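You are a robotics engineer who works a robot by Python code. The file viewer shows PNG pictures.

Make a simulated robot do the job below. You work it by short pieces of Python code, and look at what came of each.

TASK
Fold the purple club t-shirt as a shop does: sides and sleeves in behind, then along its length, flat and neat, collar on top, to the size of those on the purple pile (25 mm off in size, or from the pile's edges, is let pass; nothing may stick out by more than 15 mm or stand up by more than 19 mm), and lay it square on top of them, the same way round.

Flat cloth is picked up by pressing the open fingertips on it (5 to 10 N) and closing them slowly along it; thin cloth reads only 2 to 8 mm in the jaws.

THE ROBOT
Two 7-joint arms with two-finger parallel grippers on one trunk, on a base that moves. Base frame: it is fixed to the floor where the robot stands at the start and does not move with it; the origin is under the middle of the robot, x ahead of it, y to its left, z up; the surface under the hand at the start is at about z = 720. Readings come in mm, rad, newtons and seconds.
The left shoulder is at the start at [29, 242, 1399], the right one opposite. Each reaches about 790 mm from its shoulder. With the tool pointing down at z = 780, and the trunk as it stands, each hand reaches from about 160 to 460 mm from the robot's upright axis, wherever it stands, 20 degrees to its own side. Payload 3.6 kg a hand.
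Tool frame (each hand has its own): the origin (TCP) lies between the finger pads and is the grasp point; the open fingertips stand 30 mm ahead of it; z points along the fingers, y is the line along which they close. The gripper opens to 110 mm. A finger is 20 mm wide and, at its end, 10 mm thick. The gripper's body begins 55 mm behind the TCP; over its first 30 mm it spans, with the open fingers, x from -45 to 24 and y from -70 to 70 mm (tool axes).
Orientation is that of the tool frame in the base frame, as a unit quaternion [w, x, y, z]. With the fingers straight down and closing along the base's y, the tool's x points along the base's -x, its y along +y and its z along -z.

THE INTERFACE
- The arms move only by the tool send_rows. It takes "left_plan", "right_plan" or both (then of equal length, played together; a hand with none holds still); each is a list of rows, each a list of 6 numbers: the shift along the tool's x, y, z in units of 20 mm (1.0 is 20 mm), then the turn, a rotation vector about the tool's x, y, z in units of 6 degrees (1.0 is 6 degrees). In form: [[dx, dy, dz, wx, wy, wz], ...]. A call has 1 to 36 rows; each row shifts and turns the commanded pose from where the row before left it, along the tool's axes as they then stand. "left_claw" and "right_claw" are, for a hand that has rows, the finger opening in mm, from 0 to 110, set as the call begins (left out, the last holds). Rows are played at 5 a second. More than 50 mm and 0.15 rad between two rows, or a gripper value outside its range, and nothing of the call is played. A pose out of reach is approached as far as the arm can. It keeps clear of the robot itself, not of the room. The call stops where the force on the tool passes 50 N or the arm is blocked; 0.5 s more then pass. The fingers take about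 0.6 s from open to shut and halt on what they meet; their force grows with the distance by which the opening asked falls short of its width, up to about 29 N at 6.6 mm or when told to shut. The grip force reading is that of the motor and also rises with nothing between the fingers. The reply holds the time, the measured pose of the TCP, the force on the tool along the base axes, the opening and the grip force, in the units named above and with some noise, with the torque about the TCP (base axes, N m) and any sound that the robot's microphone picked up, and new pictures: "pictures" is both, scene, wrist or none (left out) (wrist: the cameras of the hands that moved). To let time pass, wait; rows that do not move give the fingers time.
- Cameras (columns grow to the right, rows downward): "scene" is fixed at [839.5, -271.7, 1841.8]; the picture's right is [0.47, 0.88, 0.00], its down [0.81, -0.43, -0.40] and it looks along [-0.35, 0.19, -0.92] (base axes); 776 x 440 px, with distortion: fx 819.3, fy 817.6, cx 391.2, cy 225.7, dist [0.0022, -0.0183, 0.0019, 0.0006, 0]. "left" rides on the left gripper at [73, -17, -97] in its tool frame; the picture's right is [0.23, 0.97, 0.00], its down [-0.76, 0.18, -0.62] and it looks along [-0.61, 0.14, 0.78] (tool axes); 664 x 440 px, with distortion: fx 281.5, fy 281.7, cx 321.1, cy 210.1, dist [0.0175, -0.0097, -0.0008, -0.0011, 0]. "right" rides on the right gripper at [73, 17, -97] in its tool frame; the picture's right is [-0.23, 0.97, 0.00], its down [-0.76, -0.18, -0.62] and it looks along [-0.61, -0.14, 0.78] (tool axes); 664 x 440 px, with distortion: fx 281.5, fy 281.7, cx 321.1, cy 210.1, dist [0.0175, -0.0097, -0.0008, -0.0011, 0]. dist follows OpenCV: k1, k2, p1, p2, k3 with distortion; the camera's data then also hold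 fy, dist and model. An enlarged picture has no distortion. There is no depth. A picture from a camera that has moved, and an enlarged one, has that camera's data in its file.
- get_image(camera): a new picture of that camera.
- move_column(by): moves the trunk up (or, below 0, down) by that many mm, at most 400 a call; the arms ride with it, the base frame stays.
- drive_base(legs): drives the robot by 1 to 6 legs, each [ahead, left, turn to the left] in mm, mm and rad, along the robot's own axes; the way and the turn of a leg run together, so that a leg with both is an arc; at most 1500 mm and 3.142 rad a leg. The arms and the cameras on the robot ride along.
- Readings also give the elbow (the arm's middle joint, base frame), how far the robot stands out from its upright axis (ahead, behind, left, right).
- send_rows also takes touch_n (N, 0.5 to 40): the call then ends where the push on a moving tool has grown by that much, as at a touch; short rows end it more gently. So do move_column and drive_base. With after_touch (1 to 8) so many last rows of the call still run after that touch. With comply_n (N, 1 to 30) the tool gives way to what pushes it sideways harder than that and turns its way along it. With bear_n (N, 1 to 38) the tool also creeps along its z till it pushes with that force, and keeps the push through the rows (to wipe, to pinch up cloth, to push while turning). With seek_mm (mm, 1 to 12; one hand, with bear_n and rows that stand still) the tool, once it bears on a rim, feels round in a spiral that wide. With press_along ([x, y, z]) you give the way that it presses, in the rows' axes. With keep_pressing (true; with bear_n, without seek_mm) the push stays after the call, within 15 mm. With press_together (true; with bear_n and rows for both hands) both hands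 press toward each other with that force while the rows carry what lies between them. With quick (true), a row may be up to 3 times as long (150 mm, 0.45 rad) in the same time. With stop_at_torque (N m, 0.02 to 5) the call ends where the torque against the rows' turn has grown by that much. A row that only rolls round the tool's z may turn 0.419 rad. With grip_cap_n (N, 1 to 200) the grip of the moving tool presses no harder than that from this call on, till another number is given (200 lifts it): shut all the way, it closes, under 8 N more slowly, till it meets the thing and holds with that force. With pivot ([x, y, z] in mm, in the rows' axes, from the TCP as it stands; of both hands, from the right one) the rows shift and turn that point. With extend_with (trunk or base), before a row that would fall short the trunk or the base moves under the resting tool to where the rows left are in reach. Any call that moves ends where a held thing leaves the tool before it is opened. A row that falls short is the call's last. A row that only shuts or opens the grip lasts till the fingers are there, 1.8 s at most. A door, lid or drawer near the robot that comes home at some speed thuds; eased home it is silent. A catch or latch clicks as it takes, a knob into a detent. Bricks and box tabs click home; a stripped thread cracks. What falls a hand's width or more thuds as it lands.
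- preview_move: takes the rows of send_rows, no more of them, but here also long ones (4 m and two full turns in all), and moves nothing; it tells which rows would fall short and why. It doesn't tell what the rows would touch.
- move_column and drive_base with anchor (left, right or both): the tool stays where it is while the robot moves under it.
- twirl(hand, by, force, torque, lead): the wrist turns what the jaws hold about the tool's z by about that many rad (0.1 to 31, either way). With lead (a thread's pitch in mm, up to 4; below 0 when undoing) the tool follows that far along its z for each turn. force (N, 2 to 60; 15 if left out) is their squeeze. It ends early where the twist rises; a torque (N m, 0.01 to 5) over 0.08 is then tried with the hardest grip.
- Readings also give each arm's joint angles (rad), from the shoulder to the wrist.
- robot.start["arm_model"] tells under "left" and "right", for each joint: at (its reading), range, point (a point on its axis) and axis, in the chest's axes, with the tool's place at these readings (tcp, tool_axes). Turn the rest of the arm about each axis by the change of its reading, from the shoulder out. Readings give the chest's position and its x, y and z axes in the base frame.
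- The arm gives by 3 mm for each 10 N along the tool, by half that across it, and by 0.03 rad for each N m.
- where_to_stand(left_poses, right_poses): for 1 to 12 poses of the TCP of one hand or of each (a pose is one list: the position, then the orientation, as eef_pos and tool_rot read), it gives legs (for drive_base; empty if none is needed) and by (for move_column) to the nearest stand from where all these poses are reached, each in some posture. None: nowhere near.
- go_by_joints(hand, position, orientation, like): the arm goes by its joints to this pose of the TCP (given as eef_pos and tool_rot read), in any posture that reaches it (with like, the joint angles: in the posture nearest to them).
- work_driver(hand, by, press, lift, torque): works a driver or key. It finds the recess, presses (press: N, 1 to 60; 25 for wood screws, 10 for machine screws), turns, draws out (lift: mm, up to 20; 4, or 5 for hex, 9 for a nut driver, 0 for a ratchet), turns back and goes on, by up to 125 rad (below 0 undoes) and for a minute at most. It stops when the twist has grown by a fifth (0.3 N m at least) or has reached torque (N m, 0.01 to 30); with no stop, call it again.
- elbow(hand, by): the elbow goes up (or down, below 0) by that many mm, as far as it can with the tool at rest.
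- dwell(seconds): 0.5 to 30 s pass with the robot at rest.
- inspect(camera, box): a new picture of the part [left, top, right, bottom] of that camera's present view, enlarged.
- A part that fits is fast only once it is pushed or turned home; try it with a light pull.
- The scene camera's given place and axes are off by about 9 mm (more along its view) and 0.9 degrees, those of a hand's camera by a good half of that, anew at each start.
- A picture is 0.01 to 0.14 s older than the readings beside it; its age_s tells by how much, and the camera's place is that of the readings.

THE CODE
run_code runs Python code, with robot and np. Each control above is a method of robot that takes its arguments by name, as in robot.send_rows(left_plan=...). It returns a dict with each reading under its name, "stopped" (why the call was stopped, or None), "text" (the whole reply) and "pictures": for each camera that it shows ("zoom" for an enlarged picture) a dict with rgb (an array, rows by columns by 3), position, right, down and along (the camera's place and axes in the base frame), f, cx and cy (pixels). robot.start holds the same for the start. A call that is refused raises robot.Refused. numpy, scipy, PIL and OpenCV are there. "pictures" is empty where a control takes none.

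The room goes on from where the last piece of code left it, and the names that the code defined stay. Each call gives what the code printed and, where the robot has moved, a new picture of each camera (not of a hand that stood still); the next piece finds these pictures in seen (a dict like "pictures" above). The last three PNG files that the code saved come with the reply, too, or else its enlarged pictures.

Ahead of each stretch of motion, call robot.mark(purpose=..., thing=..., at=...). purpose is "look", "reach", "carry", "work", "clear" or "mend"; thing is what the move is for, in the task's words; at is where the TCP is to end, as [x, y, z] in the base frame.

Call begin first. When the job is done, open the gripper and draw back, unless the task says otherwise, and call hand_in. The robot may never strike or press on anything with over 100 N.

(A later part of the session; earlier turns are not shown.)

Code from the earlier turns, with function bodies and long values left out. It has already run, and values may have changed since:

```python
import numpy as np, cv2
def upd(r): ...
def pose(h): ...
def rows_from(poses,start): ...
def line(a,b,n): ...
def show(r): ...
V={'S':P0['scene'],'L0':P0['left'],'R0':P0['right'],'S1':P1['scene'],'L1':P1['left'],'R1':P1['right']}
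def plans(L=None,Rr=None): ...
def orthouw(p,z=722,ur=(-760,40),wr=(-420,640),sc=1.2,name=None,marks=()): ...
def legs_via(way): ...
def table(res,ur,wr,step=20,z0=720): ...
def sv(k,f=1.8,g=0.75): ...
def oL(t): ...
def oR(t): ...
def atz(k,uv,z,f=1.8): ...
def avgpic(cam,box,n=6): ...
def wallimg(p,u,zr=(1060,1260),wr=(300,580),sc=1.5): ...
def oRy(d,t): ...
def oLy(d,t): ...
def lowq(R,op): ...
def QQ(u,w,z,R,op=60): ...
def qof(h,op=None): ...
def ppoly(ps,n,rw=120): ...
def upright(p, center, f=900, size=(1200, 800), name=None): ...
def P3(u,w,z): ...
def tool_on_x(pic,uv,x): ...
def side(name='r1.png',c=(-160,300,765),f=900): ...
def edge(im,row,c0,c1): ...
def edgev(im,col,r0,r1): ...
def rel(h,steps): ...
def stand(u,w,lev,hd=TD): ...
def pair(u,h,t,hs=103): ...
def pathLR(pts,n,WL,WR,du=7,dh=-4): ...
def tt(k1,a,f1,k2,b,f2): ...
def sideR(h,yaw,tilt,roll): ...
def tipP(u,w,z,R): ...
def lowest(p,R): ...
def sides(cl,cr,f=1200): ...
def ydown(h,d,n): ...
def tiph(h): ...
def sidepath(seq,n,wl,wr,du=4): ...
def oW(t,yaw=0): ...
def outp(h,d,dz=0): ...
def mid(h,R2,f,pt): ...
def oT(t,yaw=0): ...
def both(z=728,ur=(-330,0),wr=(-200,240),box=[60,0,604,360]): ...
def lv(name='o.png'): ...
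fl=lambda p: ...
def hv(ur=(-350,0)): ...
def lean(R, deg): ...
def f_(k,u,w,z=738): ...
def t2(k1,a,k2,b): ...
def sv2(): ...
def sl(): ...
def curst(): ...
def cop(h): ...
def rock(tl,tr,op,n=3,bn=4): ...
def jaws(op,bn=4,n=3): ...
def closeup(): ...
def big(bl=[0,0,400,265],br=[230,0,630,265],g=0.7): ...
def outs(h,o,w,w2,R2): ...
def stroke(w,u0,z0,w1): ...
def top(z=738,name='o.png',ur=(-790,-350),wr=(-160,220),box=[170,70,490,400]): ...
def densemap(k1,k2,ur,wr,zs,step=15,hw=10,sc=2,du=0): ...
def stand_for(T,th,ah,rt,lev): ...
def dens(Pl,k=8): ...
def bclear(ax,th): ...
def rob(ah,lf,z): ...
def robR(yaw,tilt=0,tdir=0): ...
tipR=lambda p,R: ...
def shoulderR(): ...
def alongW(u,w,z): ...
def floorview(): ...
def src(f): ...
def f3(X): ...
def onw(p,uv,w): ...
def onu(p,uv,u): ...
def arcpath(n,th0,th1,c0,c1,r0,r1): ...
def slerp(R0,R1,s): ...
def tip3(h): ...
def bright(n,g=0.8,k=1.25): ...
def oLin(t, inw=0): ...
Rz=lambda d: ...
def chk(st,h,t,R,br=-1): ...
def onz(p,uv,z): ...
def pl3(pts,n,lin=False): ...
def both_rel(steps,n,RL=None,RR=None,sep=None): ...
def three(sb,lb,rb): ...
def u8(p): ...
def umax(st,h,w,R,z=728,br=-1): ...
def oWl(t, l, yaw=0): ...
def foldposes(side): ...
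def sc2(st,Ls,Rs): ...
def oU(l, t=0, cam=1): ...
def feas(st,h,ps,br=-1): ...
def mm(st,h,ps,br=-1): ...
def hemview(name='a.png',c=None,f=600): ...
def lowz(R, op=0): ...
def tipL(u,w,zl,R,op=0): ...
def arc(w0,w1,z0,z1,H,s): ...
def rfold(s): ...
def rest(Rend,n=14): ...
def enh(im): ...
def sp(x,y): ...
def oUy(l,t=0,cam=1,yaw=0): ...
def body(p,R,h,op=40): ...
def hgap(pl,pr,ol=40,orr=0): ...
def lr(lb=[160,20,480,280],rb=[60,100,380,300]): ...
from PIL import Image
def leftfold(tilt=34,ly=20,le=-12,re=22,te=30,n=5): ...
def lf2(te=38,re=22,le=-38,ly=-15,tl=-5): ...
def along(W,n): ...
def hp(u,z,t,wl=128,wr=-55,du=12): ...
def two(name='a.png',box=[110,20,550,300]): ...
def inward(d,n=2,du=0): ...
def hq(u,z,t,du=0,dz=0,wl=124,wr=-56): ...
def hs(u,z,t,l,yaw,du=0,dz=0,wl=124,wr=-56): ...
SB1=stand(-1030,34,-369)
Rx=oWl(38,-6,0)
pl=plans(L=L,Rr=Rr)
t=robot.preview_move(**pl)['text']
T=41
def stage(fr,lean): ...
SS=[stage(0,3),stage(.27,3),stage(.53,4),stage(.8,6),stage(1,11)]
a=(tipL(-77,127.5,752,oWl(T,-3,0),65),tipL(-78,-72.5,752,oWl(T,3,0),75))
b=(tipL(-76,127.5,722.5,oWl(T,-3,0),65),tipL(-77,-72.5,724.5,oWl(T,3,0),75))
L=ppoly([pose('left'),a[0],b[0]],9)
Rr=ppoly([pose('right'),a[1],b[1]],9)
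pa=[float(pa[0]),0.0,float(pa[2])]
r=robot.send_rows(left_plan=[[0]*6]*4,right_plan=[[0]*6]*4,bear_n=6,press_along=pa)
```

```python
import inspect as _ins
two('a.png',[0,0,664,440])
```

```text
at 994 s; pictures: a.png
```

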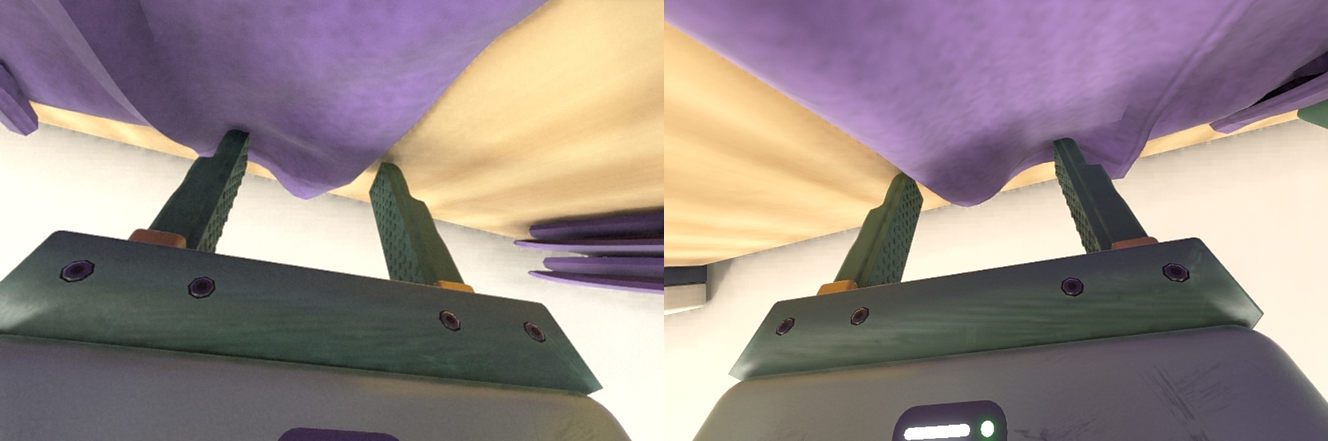

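```python
robot.mark(purpose="work",thing="purple club t-shirt: pinch both hem corners",at=[float(x) for x in stage(1,13)[0][0]])
seq=[(0,3,0),(0.15,3,0),(0.40,3.5,0.27),(0.67,5,0.53),(0.92,9,0.8),(1,13,1)]
for (f0,l0,_),(f1,l1,fc) in zip(seq[:-1],seq[1:]):
    a=stage(f0,l0); b=stage(f1,l1); c=stage(fc,0)
    Lr=rows_from(line(a[0],b[0],2),a[0]); Rr=rows_from(line(a[1],b[1],2),a[1])
    kw=dict(left_plan=Lr,right_plan=Rr,bear_n=6,press_along=pa)
    if fc>0: kw.update(left_claw=0 if fc==1 else c[2],right_claw=0 if fc==1 else c[3])
    if fc==1:
        kw['left_plan']=Lr+[[0]*6]*3; kw['right_plan']=Rr+[[0]*6]*3
    r=upd(robot.send_rows(**kw))
    print(f1,r['stopped'],tip3('left').round(1),tip3('right').round(1),r['left_opening'],r['right_opening'],r['left_wrist_force'],r['right_wrist_force'],r['left_grip_force'],r['right_grip_force'])
    if r['stopped']: break
print(hgap(pose('left'),pose('right'),5,5))
two('a.png',[0,0,664,440])
```

```text
0.15 None [-76.  124.2 728.3] [-77.  -67.8 730.2] 64.6 74.2 [0.1, 2.2, 6.3] [-0.1, -2.0, 5.3] 0.0 0.0
0.4 None [-75.8 116.7 728.5] [-77.1 -59.1 730.5] 48.3 56.2 [-0.4, 2.1, 6.1] [0.5, -1.7, 5.3] 0.0 0.0
0.67 None [-75.7 107.4 728.6] [-76.5 -49.6 730.4] 31.0 37.9 [-0.2, -0.2, 4.3] [-0.1, -1.5, 5.0] 0.3 0.0
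0.92 None [-75.7 100.6 728.4] [-76.4 -41.2 730.9] 15.8 18.7 [-0.4, 1.7, 4.7] [-1.0, -1.6, 4.4] 1.9 0.8
1 None [-76.4  98.2 728.9] [-77.3 -38.1 731.1] 7.0 7.2 [-0.7, 1.9, 5.6] [-0.6, -1.7, 5.8] 18.3 19.1
21.333981340132198
at 1001 s; pictures: scene, right, left, a.png
```

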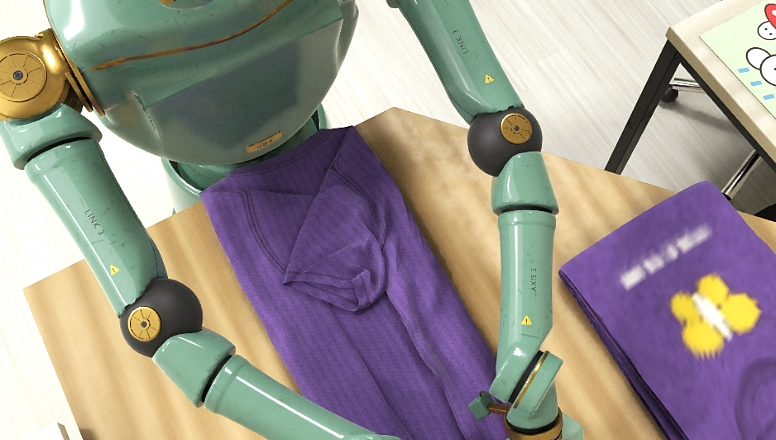

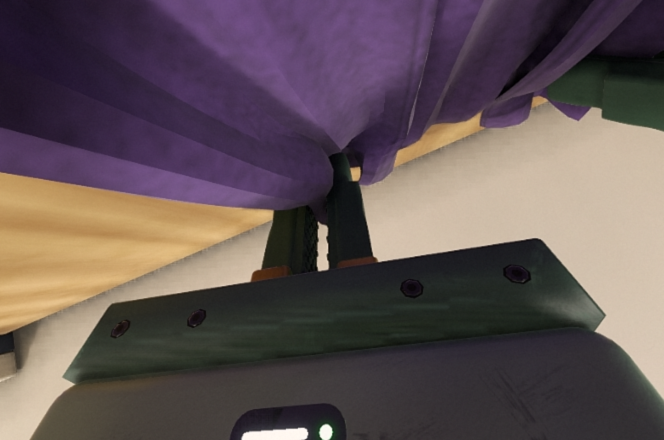

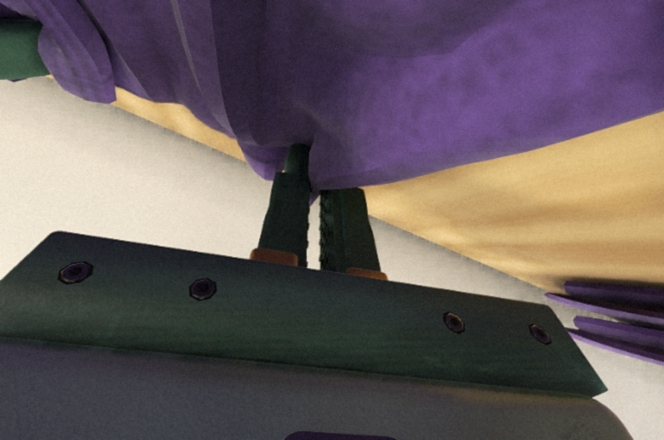

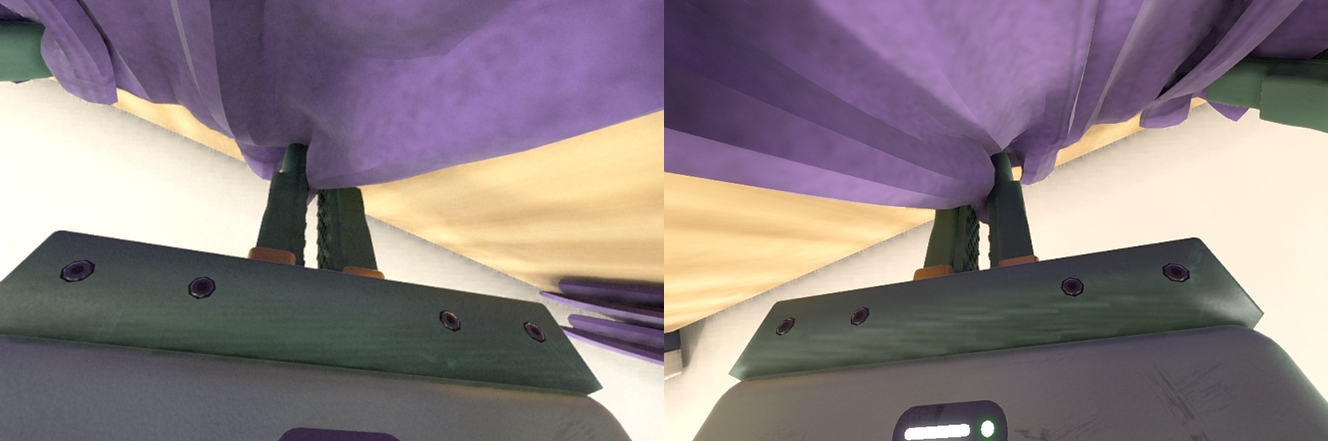

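```python
Wp=[hs(-82,748,41,13,0,wl=100,wr=-41),hs(-115,792,40,13,0,du=-1,wl=104,wr=-46),hs(-165,847,37,14,5,du=-3,dz=-2,wl=108,wr=-50)]
L=along([pose('left')]+[w[0] for w in Wp],10); Rr=along([pose('right')]+[w[1] for w in Wp],10)
print(min(hgap(a,b,7,7) for a,b in zip(L,Rr)))
pl=plans(L,Rr); pv=robot.preview_move(**pl); print(pv['text'][:600])
if 'short' not in pv['text'].lower() or 'no row' in pv['text'].lower() or 'none' in pv['text'].lower():
    pass
```

```text
22.26951415945124
every row is in reach
at 1001 s; pictures: scene
```

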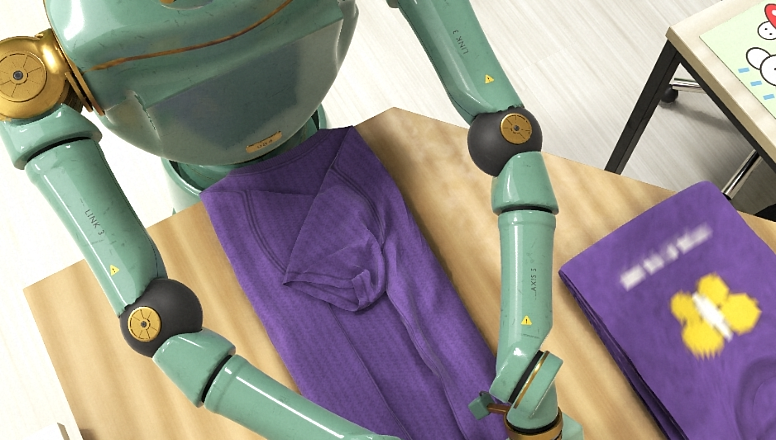

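```python
robot.mark(purpose="work",thing="purple club t-shirt: fold along its length",at=[float(x) for x in hs(-715,760,-25,56,180,wl=115,wr=-57)[0][0]])
r=upd(robot.send_rows(**pl)); show(r); print(tip3('left').round(1),tip3('right').round(1))
two('a.png',[0,0,664,440])
```

```text
t 1003.0 stopped: None
left [743.6 -65.1 864.8] z [ 0.61 -0.17 -0.77] y [ 0.02  0.98 -0.2 ] F [0.1, 0.3, -0.7] open 6.6 grip 16.8 elbow [435.0, 183.9, 1000.8] q [1.822, 0.435, -1.475, 1.426, 1.393, -1.295, 1.454]
right [ 754.  -233.3  867.4] z [ 0.59  0.22 -0.77] y [-0.1   0.98  0.19] F [-0.4, 0.2, -0.6] open 6.7 grip 16.8 elbow [461.0, -492.8, 954.1] q [1.639, 0.375, -1.176, 1.403, 1.3, -1.494, 1.393]
base [17.7, -177.0, 0.041] chest [137.0, -174.7, 1027.3] [0.9448, 0.0384, -0.3253] travel [-142.0, 622.0] out [760.0, 310.0, 420.0, 400.0]
["left joints allow a turn about the tool's z of: [4.363, -1.571]", "right joints allow a turn about the tool's z of: [2.269, -4.363]"]
[-167.4  107.9  841.6] [-164.1  -49.   844.2]
at 1003 s; pictures: scene, right, left, a.png
```

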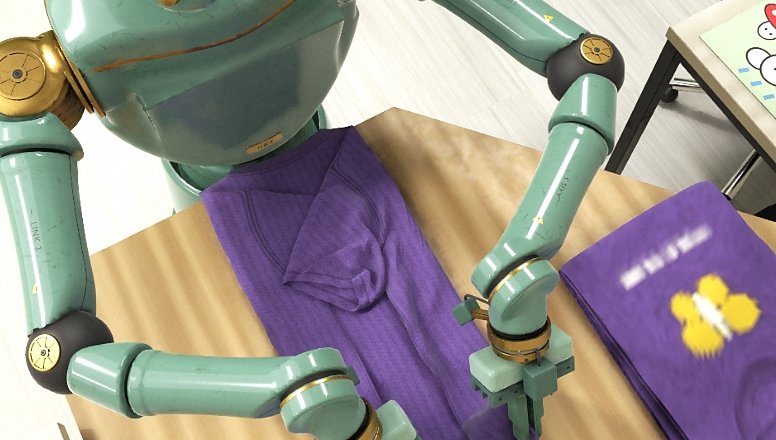

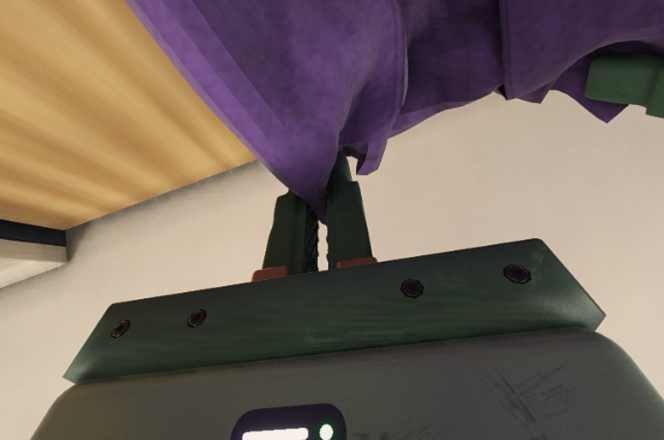

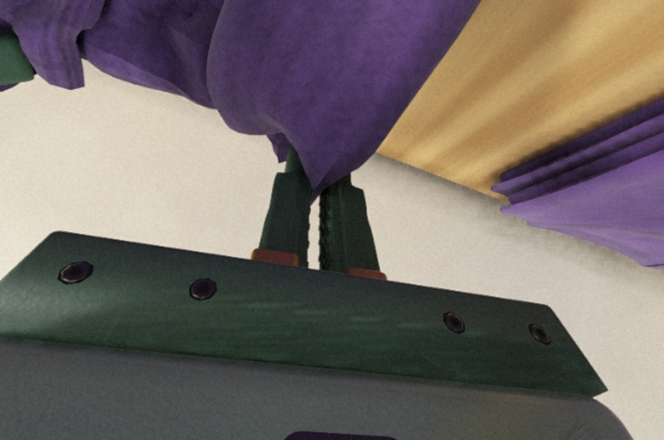

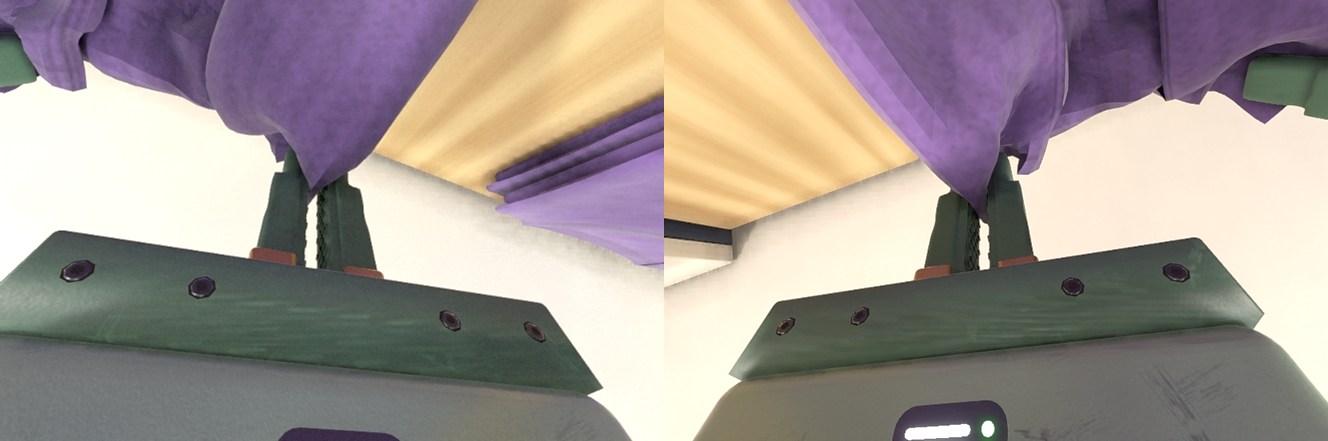

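```python
Wp=[hs(-225,908,31,18,20,du=-4,dz=-2,wl=113,wr=-55),hs(-285,958,22,35,45,du=-4,dz=-2,wl=115,wr=-57)]
L=along([pose('left')]+[w[0] for w in Wp],9); Rr=along([pose('right')]+[w[1] for w in Wp],9)
print(min(hgap(a,b,7,7) for a,b in zip(L,Rr)))
pl=plans(L,Rr); pv=robot.preview_move(**pl); print(pv['text'][:600])
if pv['text'].startswith('every row'):
    r=upd(robot.send_rows(**pl)); show(r); print(tip3('left').round(1),tip3('right').round(1))
    two('a.png',[0,0,664,440])
```

```text
54.95364497329672
every row is in reach
t 1005.6 stopped: None
left [628.4 -52.8 978.8] z [ 0.4  -0.51 -0.76] y [ 0.63  0.76 -0.18] F [0.1, -0.5, -0.8] open 6.2 grip 16.4 elbow [387.0, 266.2, 1037.1] q [1.925, 0.735, -1.274, 1.794, 1.965, -1.386, 0.806]
right [ 641.9 -256.7  980.5] z [ 0.35  0.54 -0.76] y [-0.69  0.7   0.19] F [-0.1, 1.5, -1.1] open 6.6 grip 16.7 elbow [434.0, -572.0, 987.9] q [1.71, 0.641, -0.965, 1.765, 1.932, -1.648, 0.876]
base [17.6, -177.0, 0.041] chest [136.8, -175.0, 1028.0] [0.9451, 0.0384, -0.3245] travel [-142.0, 622.0] out [650.0, 310.0, 500.0, 480.0]
["left joints allow a turn about the tool's z of: [4.014, -2.967]", "right joints allow a turn about the tool's z of: [2.269, -4.014]"]
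[-288.7  115.2  956. ] [-284.   -57.4  957.6]
at 1006 s; pictures: scene, right, left, a.png
```

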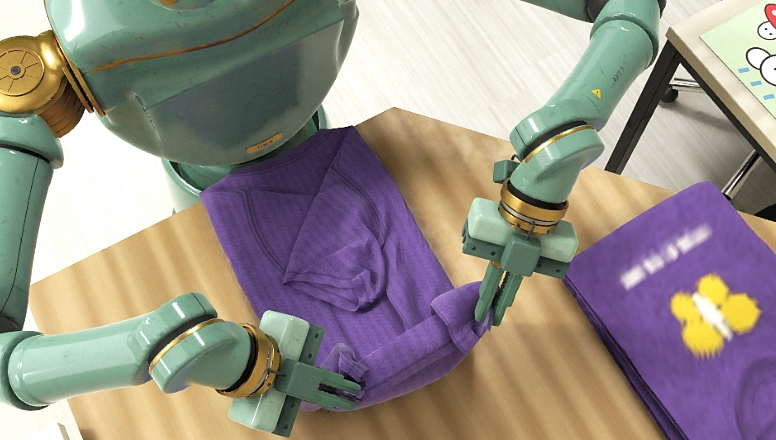

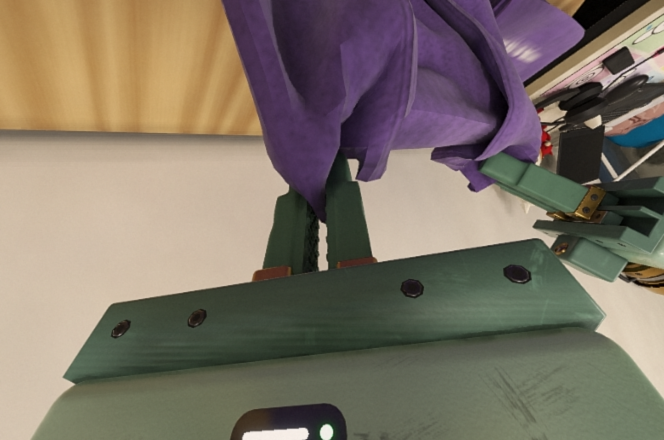

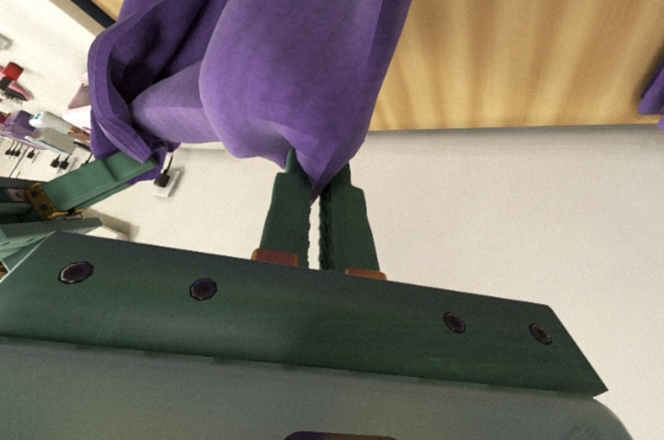

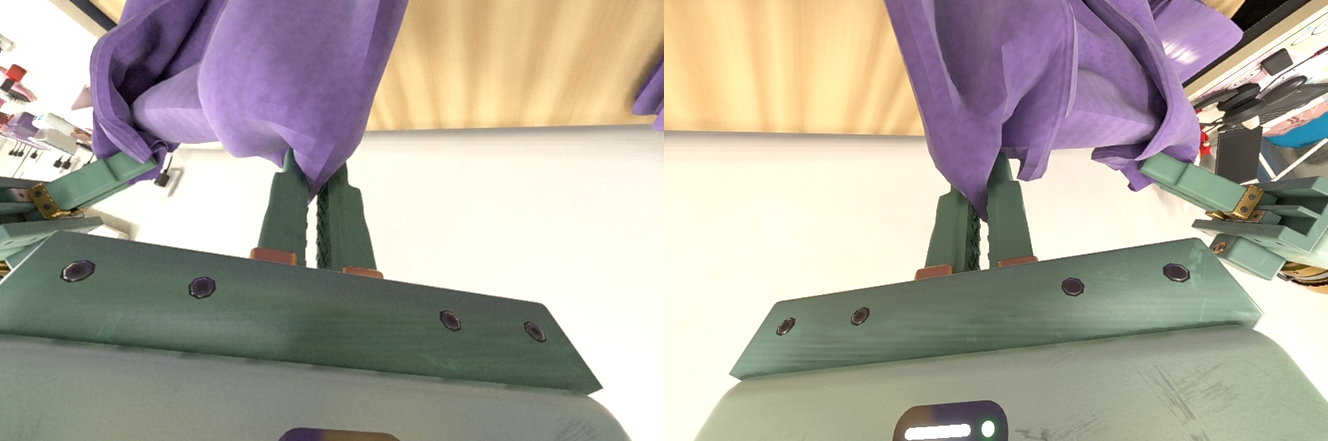

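```python
Wp=[hs(-340,1000,13,47,68,du=-4,dz=-2,wl=115,wr=-57),hs(-395,1032,5,55,90,du=-4,dz=-2,wl=115,wr=-57)]
L=along([pose('left')]+[w[0] for w in Wp],9); Rr=along([pose('right')]+[w[1] for w in Wp],9)
print(min(hgap(a,b,7,7) for a,b in zip(L,Rr)))
pl=plans(L,Rr); pv=robot.preview_move(**pl); print(pv['text'][:600])
if pv['text'].startswith('every row'):
    r=upd(robot.send_rows(**pl)); show(r); print(tip3('left').round(1),tip3('right').round(1))
    two('a.png',[0,0,664,440])
    zs=u8(avgpic('scene',[150,80,590,440],3)); Image.fromarray(zs['rgb']).resize((1200,980)).save('z.png')
```

```text
129.54205190062956
every row is in reach
t 1008.7 stopped: None
left [ 526.5  -48.1 1047.5] z [ 0.11 -0.81 -0.57] y [0.99 0.11 0.04] F [0.0, -0.2, -1.0] open 6.1 grip 15.4 elbow [351.2, 303.1, 1009.0] q [1.758, 0.887, -0.927, 1.95, 2.45, -1.417, -0.019]
right [ 540.3 -269.6 1049.1] z [ 0.05  0.82 -0.57] y [-1.    0.03 -0.05] F [-0.1, 1.7, -1.0] open 6.6 grip 16.4 elbow [408.0, -605.1, 966.0] q [1.569, 0.745, -0.644, 1.932, 2.396, -1.655, 0.138]
base [17.6, -177.0, 0.041] chest [136.6, -175.0, 1028.0] [0.9452, 0.0384, -0.3243] travel [-142.0, 622.0] out [570.0, 310.0, 550.0, 520.0]
["left joints allow a turn about the tool's z of: [4.014, -3.491]", "right joints allow a turn about the tool's z of: [3.491, -4.014]"]
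[-399.2  115.6 1030.4] [-394.7  -57.2 1032.1]
at 1010 s; pictures: scene, right, left, a.png, z.png
```

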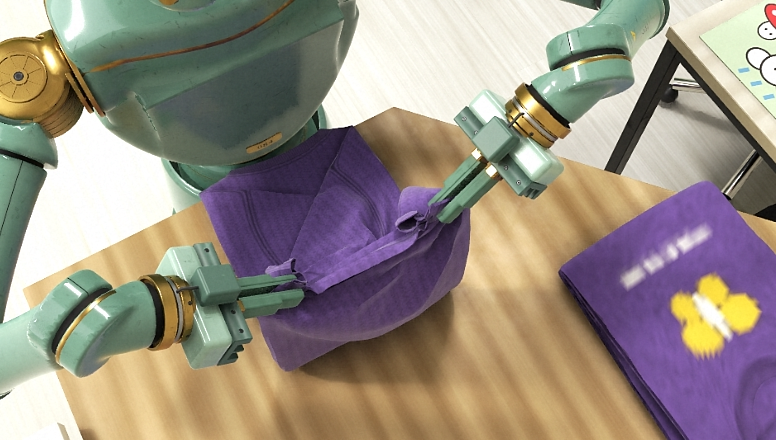

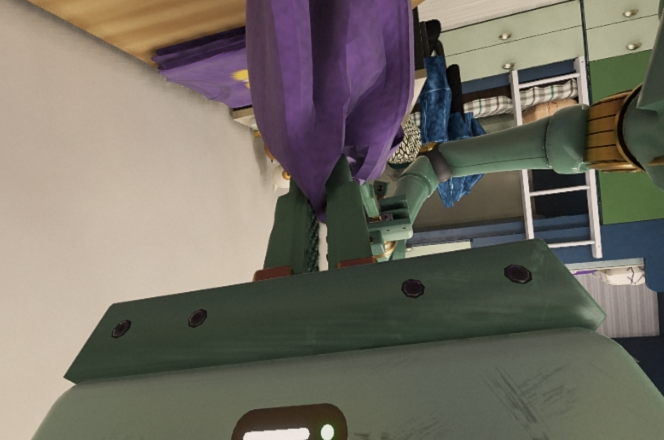

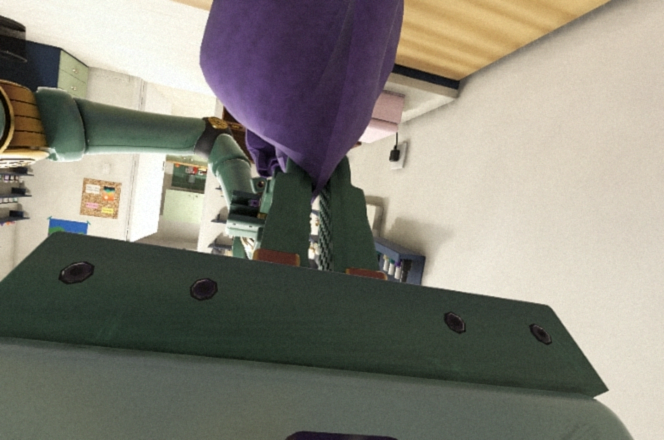

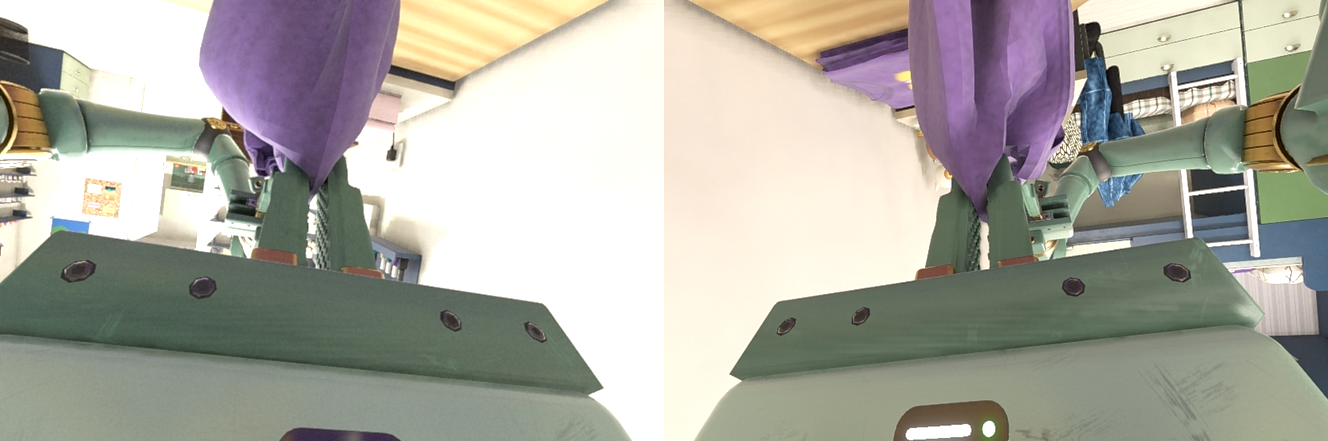

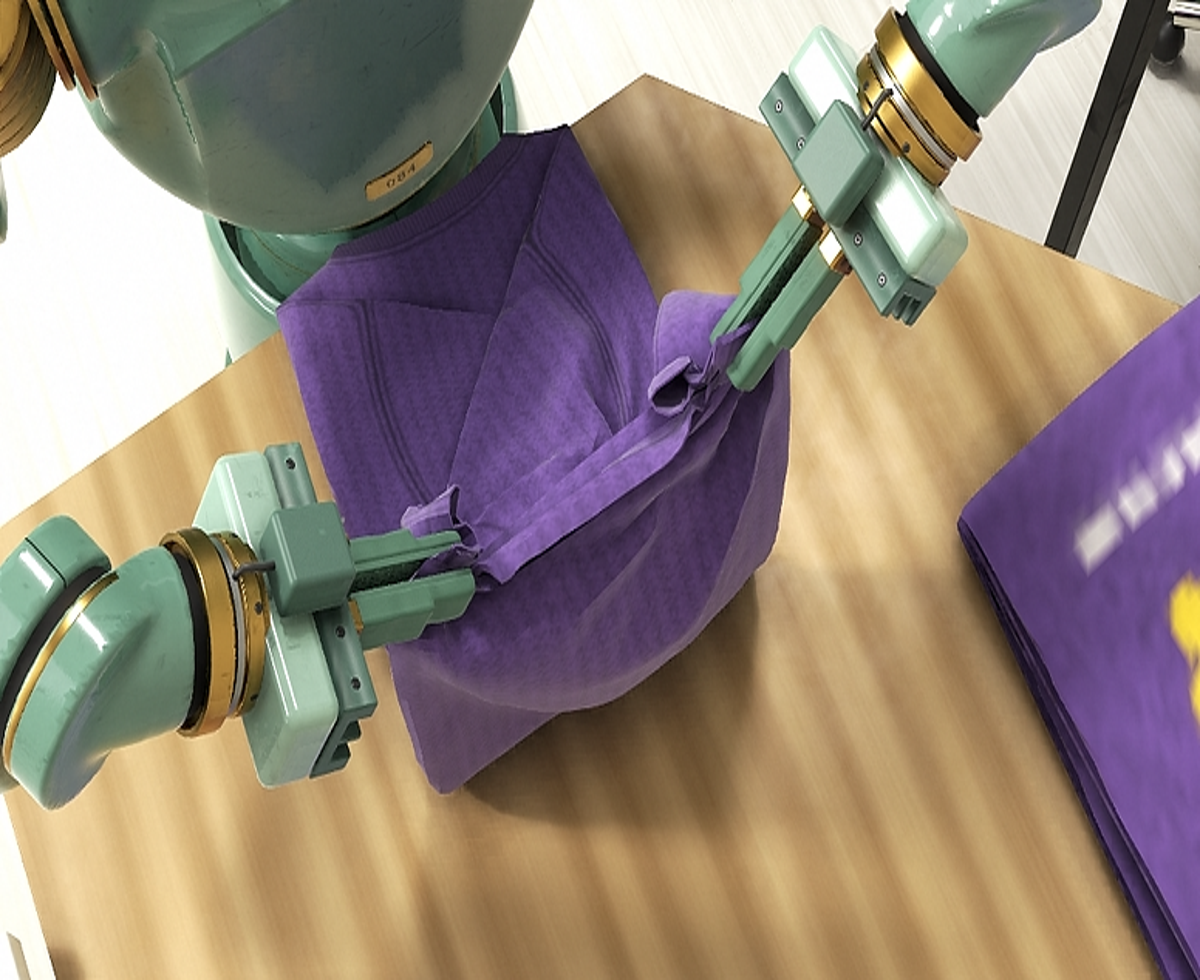

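```python
print(SB1, curst())
lg=legs_via([(SB1[0],SB1[1],SB1[2])]); print(lg)
r=upd(robot.drive_base(legs=lg,anchor='both')); show(r); print(tip3('left').round(1),tip3('right').round(1))
K=dict(du=-4,dz=-2,wl=115,wr=-57)
WP=[hs(-448,1020,-1,57,108,**K),hs(-500,998,-6,58,125,**K),hs(-555,962,-11,58,143,**K),hs(-610,912,-15,58,160,**K),hs(-660,850,-22,57,175,**K),hs(-695,800,-26,57,180,**K),hs(-718,762,-25,56,180,**K)]
L=along([pose('left')]+[w[0] for w in WP],24); Rr=along([pose('right')]+[w[1] for w in WP],24)
pv=robot.preview_move(**plans(L,Rr)); print(pv['text'][:800])
```

```text
(np.float64(-96.811899703996), np.float64(-180.9610421160743), 2.45, -369) (17.6, -177.0, np.float64(2.3491269600363753), -371.20000000000005)
chest gaps [48, 59, 71, 82, 94, 105, 117, 128, 139, 151]
[[-114.47743338895387, 0.8326334225468314, 0.0017605666738610762]]
t 1012.6 stopped: None
left [ 527.2  -47.9 1047.9] z [ 0.12 -0.81 -0.57] y [0.99 0.11 0.04] F [-0.4, -0.2, -0.8] open 6.1 grip 15.4 elbow [289.8, 238.9, 1015.0] q [1.81, 0.628, -0.96, 1.412, 2.489, -1.611, -0.222]
right [ 540.4 -268.7 1049.6] z [ 0.05  0.82 -0.57] y [-1.    0.03 -0.05] F [-0.4, 1.8, -0.9] open 6.6 grip 16.4 elbow [332.9, -548.9, 985.1] q [1.689, 0.531, -0.709, 1.391, 2.398, -1.808, -0.106]
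base [-94.7, -182.2, 0.042] chest [22.6, -178.7, 1027.9] [0.945, 0.0397, -0.3246] travel [-141.0, 622.0] out [680.0, 320.0, 490.0, 460.0]
[-398.5  115.8 1030.8] [-394.6  -56.3 1032.6]
every row is in reach
at 1013 s; pictures: scene
```

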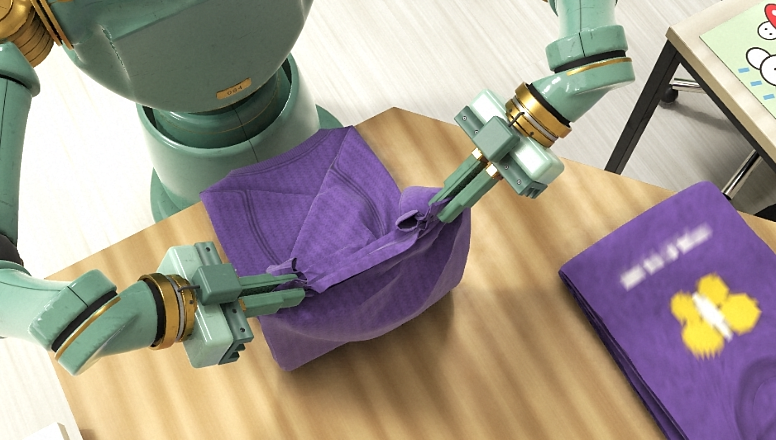

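```python
L=along([pose('left')]+[w[0] for w in WP[:3]],11); Rr=along([pose('right')]+[w[1] for w in WP[:3]],11)
pl=plans(L,Rr); pv=robot.preview_move(**pl); print(pv['text'][:600])
if pv['text'].startswith('every row'):
    r=upd(robot.send_rows(**pl)); show(r); print(tip3('left').round(1),tip3('right').round(1))
    two('a.png',[0,0,664,440])
    zs=u8(avgpic('scene',[130,60,530,420],3)); Image.fromarray(zs['rgb']).resize((1100,990)).save('z.png')
    orthouw(zs,z=735,ur=(-790,-300),wr=(-180,240),sc=2,name='o.png')
```

```text
every row is in reach
t 1016.1 stopped: None
left [374.5 -54.3 975.9] z [-0.15 -0.84 -0.52] y [ 0.61 -0.5   0.62] F [-0.4, 0.5, -0.6] open 5.4 grip 28.5 elbow [233.2, 279.7, 918.9] q [1.351, 0.782, -0.658, 1.979, 2.574, -1.662, -0.984]
right [ 388.1 -276.3  977.6] z [-0.22  0.82 -0.52] y [-0.57 -0.54 -0.61] F [-0.1, 1.2, -0.5] open 6.4 grip 16.0 elbow [278.0, -585.1, 883.0] q [1.237, 0.634, -0.447, 1.958, 2.574, -1.906, -0.796]
base [-94.6, -182.2, 0.042] chest [22.3, -178.7, 1028.0] [0.9452, 0.0397, -0.3241] travel [-141.0, 622.0] out [570.0, 320.0, 530.0, 490.0]
["left joints allow a turn about the tool's z of: [2.793, -4.538]", "right joints allow a turn about the tool's z of: [4.538, -2.793]"]
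[-559.4  115.4  960.3] [-555.2  -57.   962. ]
at 1016 s; pictures: scene, right, left, a.png, z.png, o.png
```

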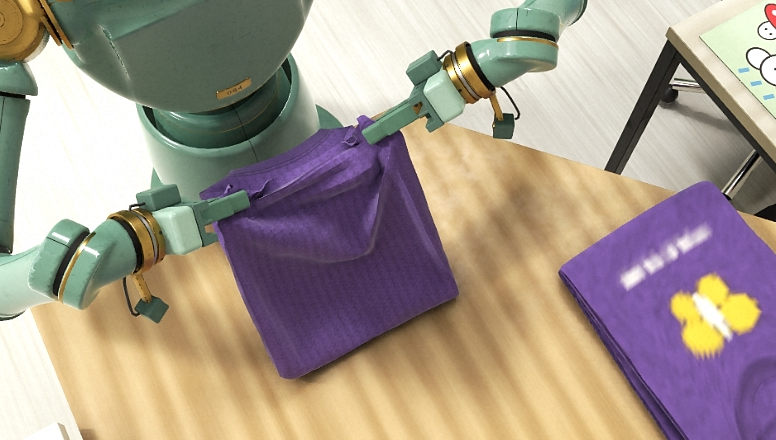

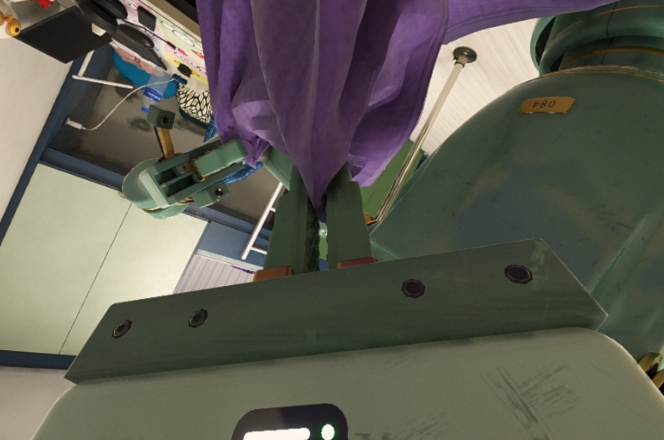

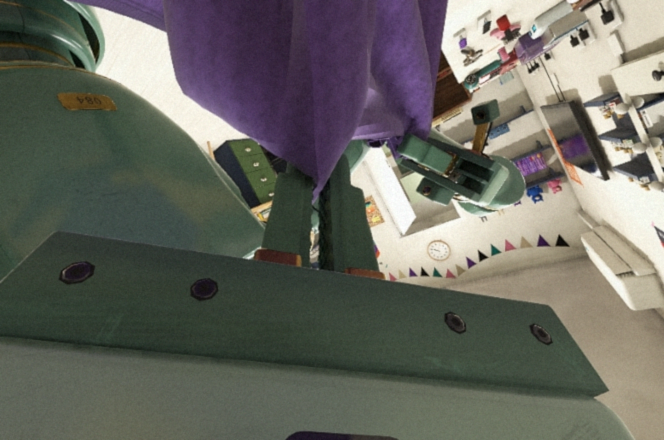

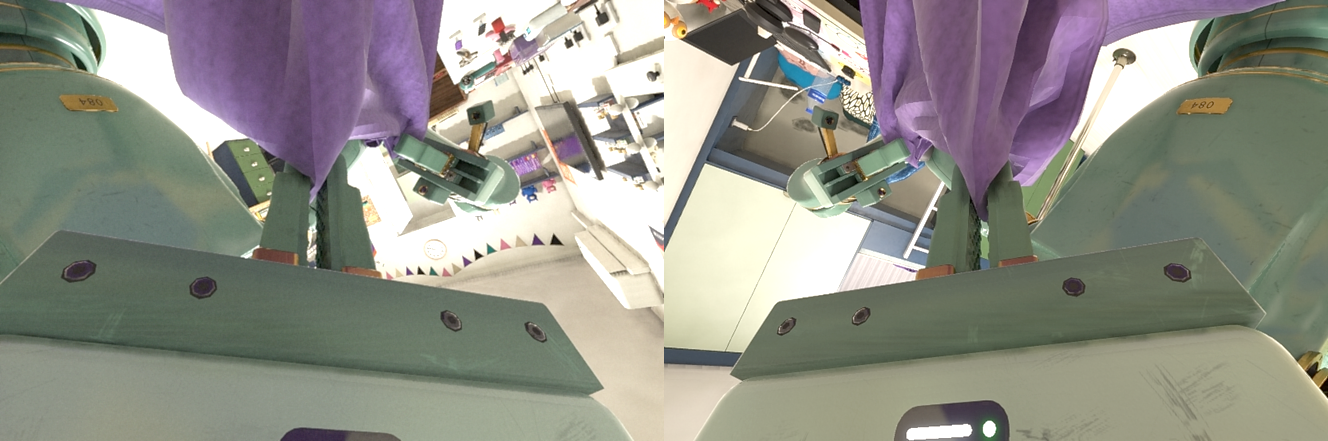

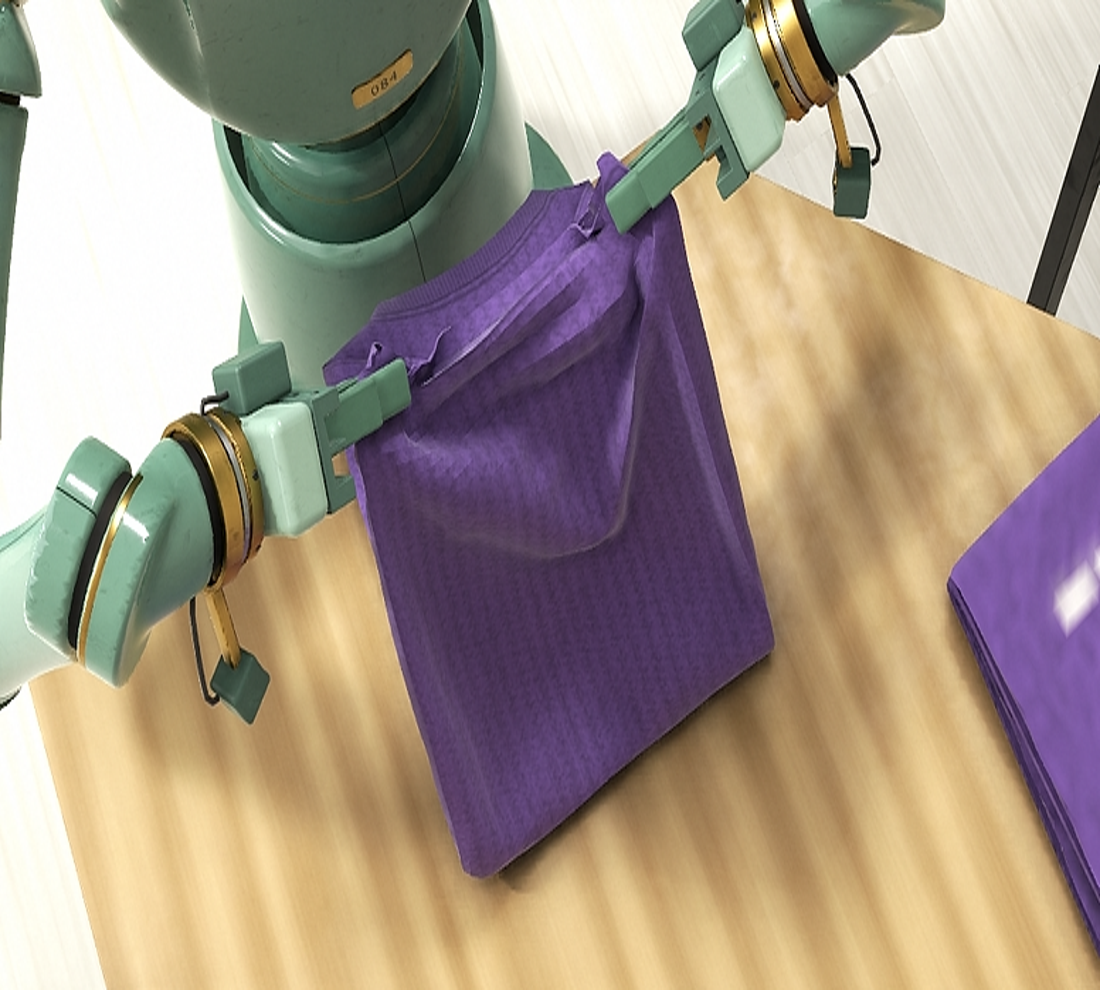

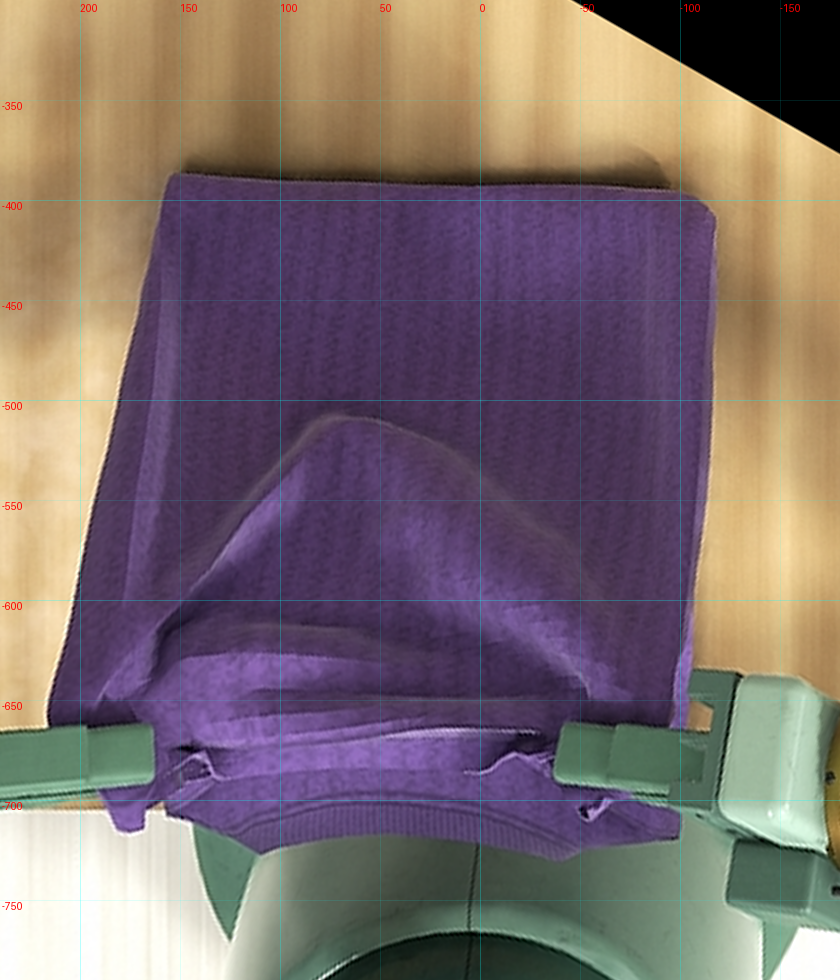

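```python
L=along([pose('left')]+[w[0] for w in WP[3:6]],12); Rr=along([pose('right')]+[w[1] for w in WP[3:6]],12)
pl=plans(L,Rr); pv=robot.preview_move(**pl); print(pv['text'][:600])
if pv['text'].startswith('every row'):
    r=upd(robot.send_rows(**pl)); show(r); print(tip3('left').round(1),tip3('right').round(1))
    two('a.png',[0,0,664,440])
    zs=u8(avgpic('scene',[130,60,530,420],3)); Image.fromarray(zs['rgb']).resize((1100,990)).save('z.png')
    orthouw(zs,z=735,ur=(-790,-300),wr=(-180,240),sc=2,name='o.png')
```

```text
every row is in reach
t 1019.3 stopped: None
left [242.4 -63.4 813.4] z [-0.41 -0.77 -0.49] y [ 0.03 -0.55  0.84] F [-0.3, 0.6, -0.6] open 5.4 grip 29.1 elbow [125.0, 276.0, 813.1] q [0.684, 0.78, -0.548, 2.251, 2.426, -1.754, -1.785]
right [ 256.6 -280.4  814.6] z [-0.47  0.73 -0.49] y [ 0.03 -0.54 -0.84] F [0.3, 1.1, -0.7] open 6.2 grip 16.3 elbow [143.9, -567.9, 763.0] q [0.552, 0.538, -0.291, 2.236, 2.548, -2.176, -1.51]
base [-94.6, -182.2, 0.042] chest [22.1, -178.8, 1028.1] [0.9453, 0.0397, -0.3238] travel [-141.0, 622.0] out [490.0, 320.0, 530.0, 460.0]
["left joints allow a turn about the tool's z of: [1.92, -5.76]", "right joints allow a turn about the tool's z of: [5.76, -1.92]"]
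[-699.2  114.4  798.7] [-694.3  -57.8  799.9]
at 1019 s; pictures: scene, right, left, a.png, z.png, o.png
```

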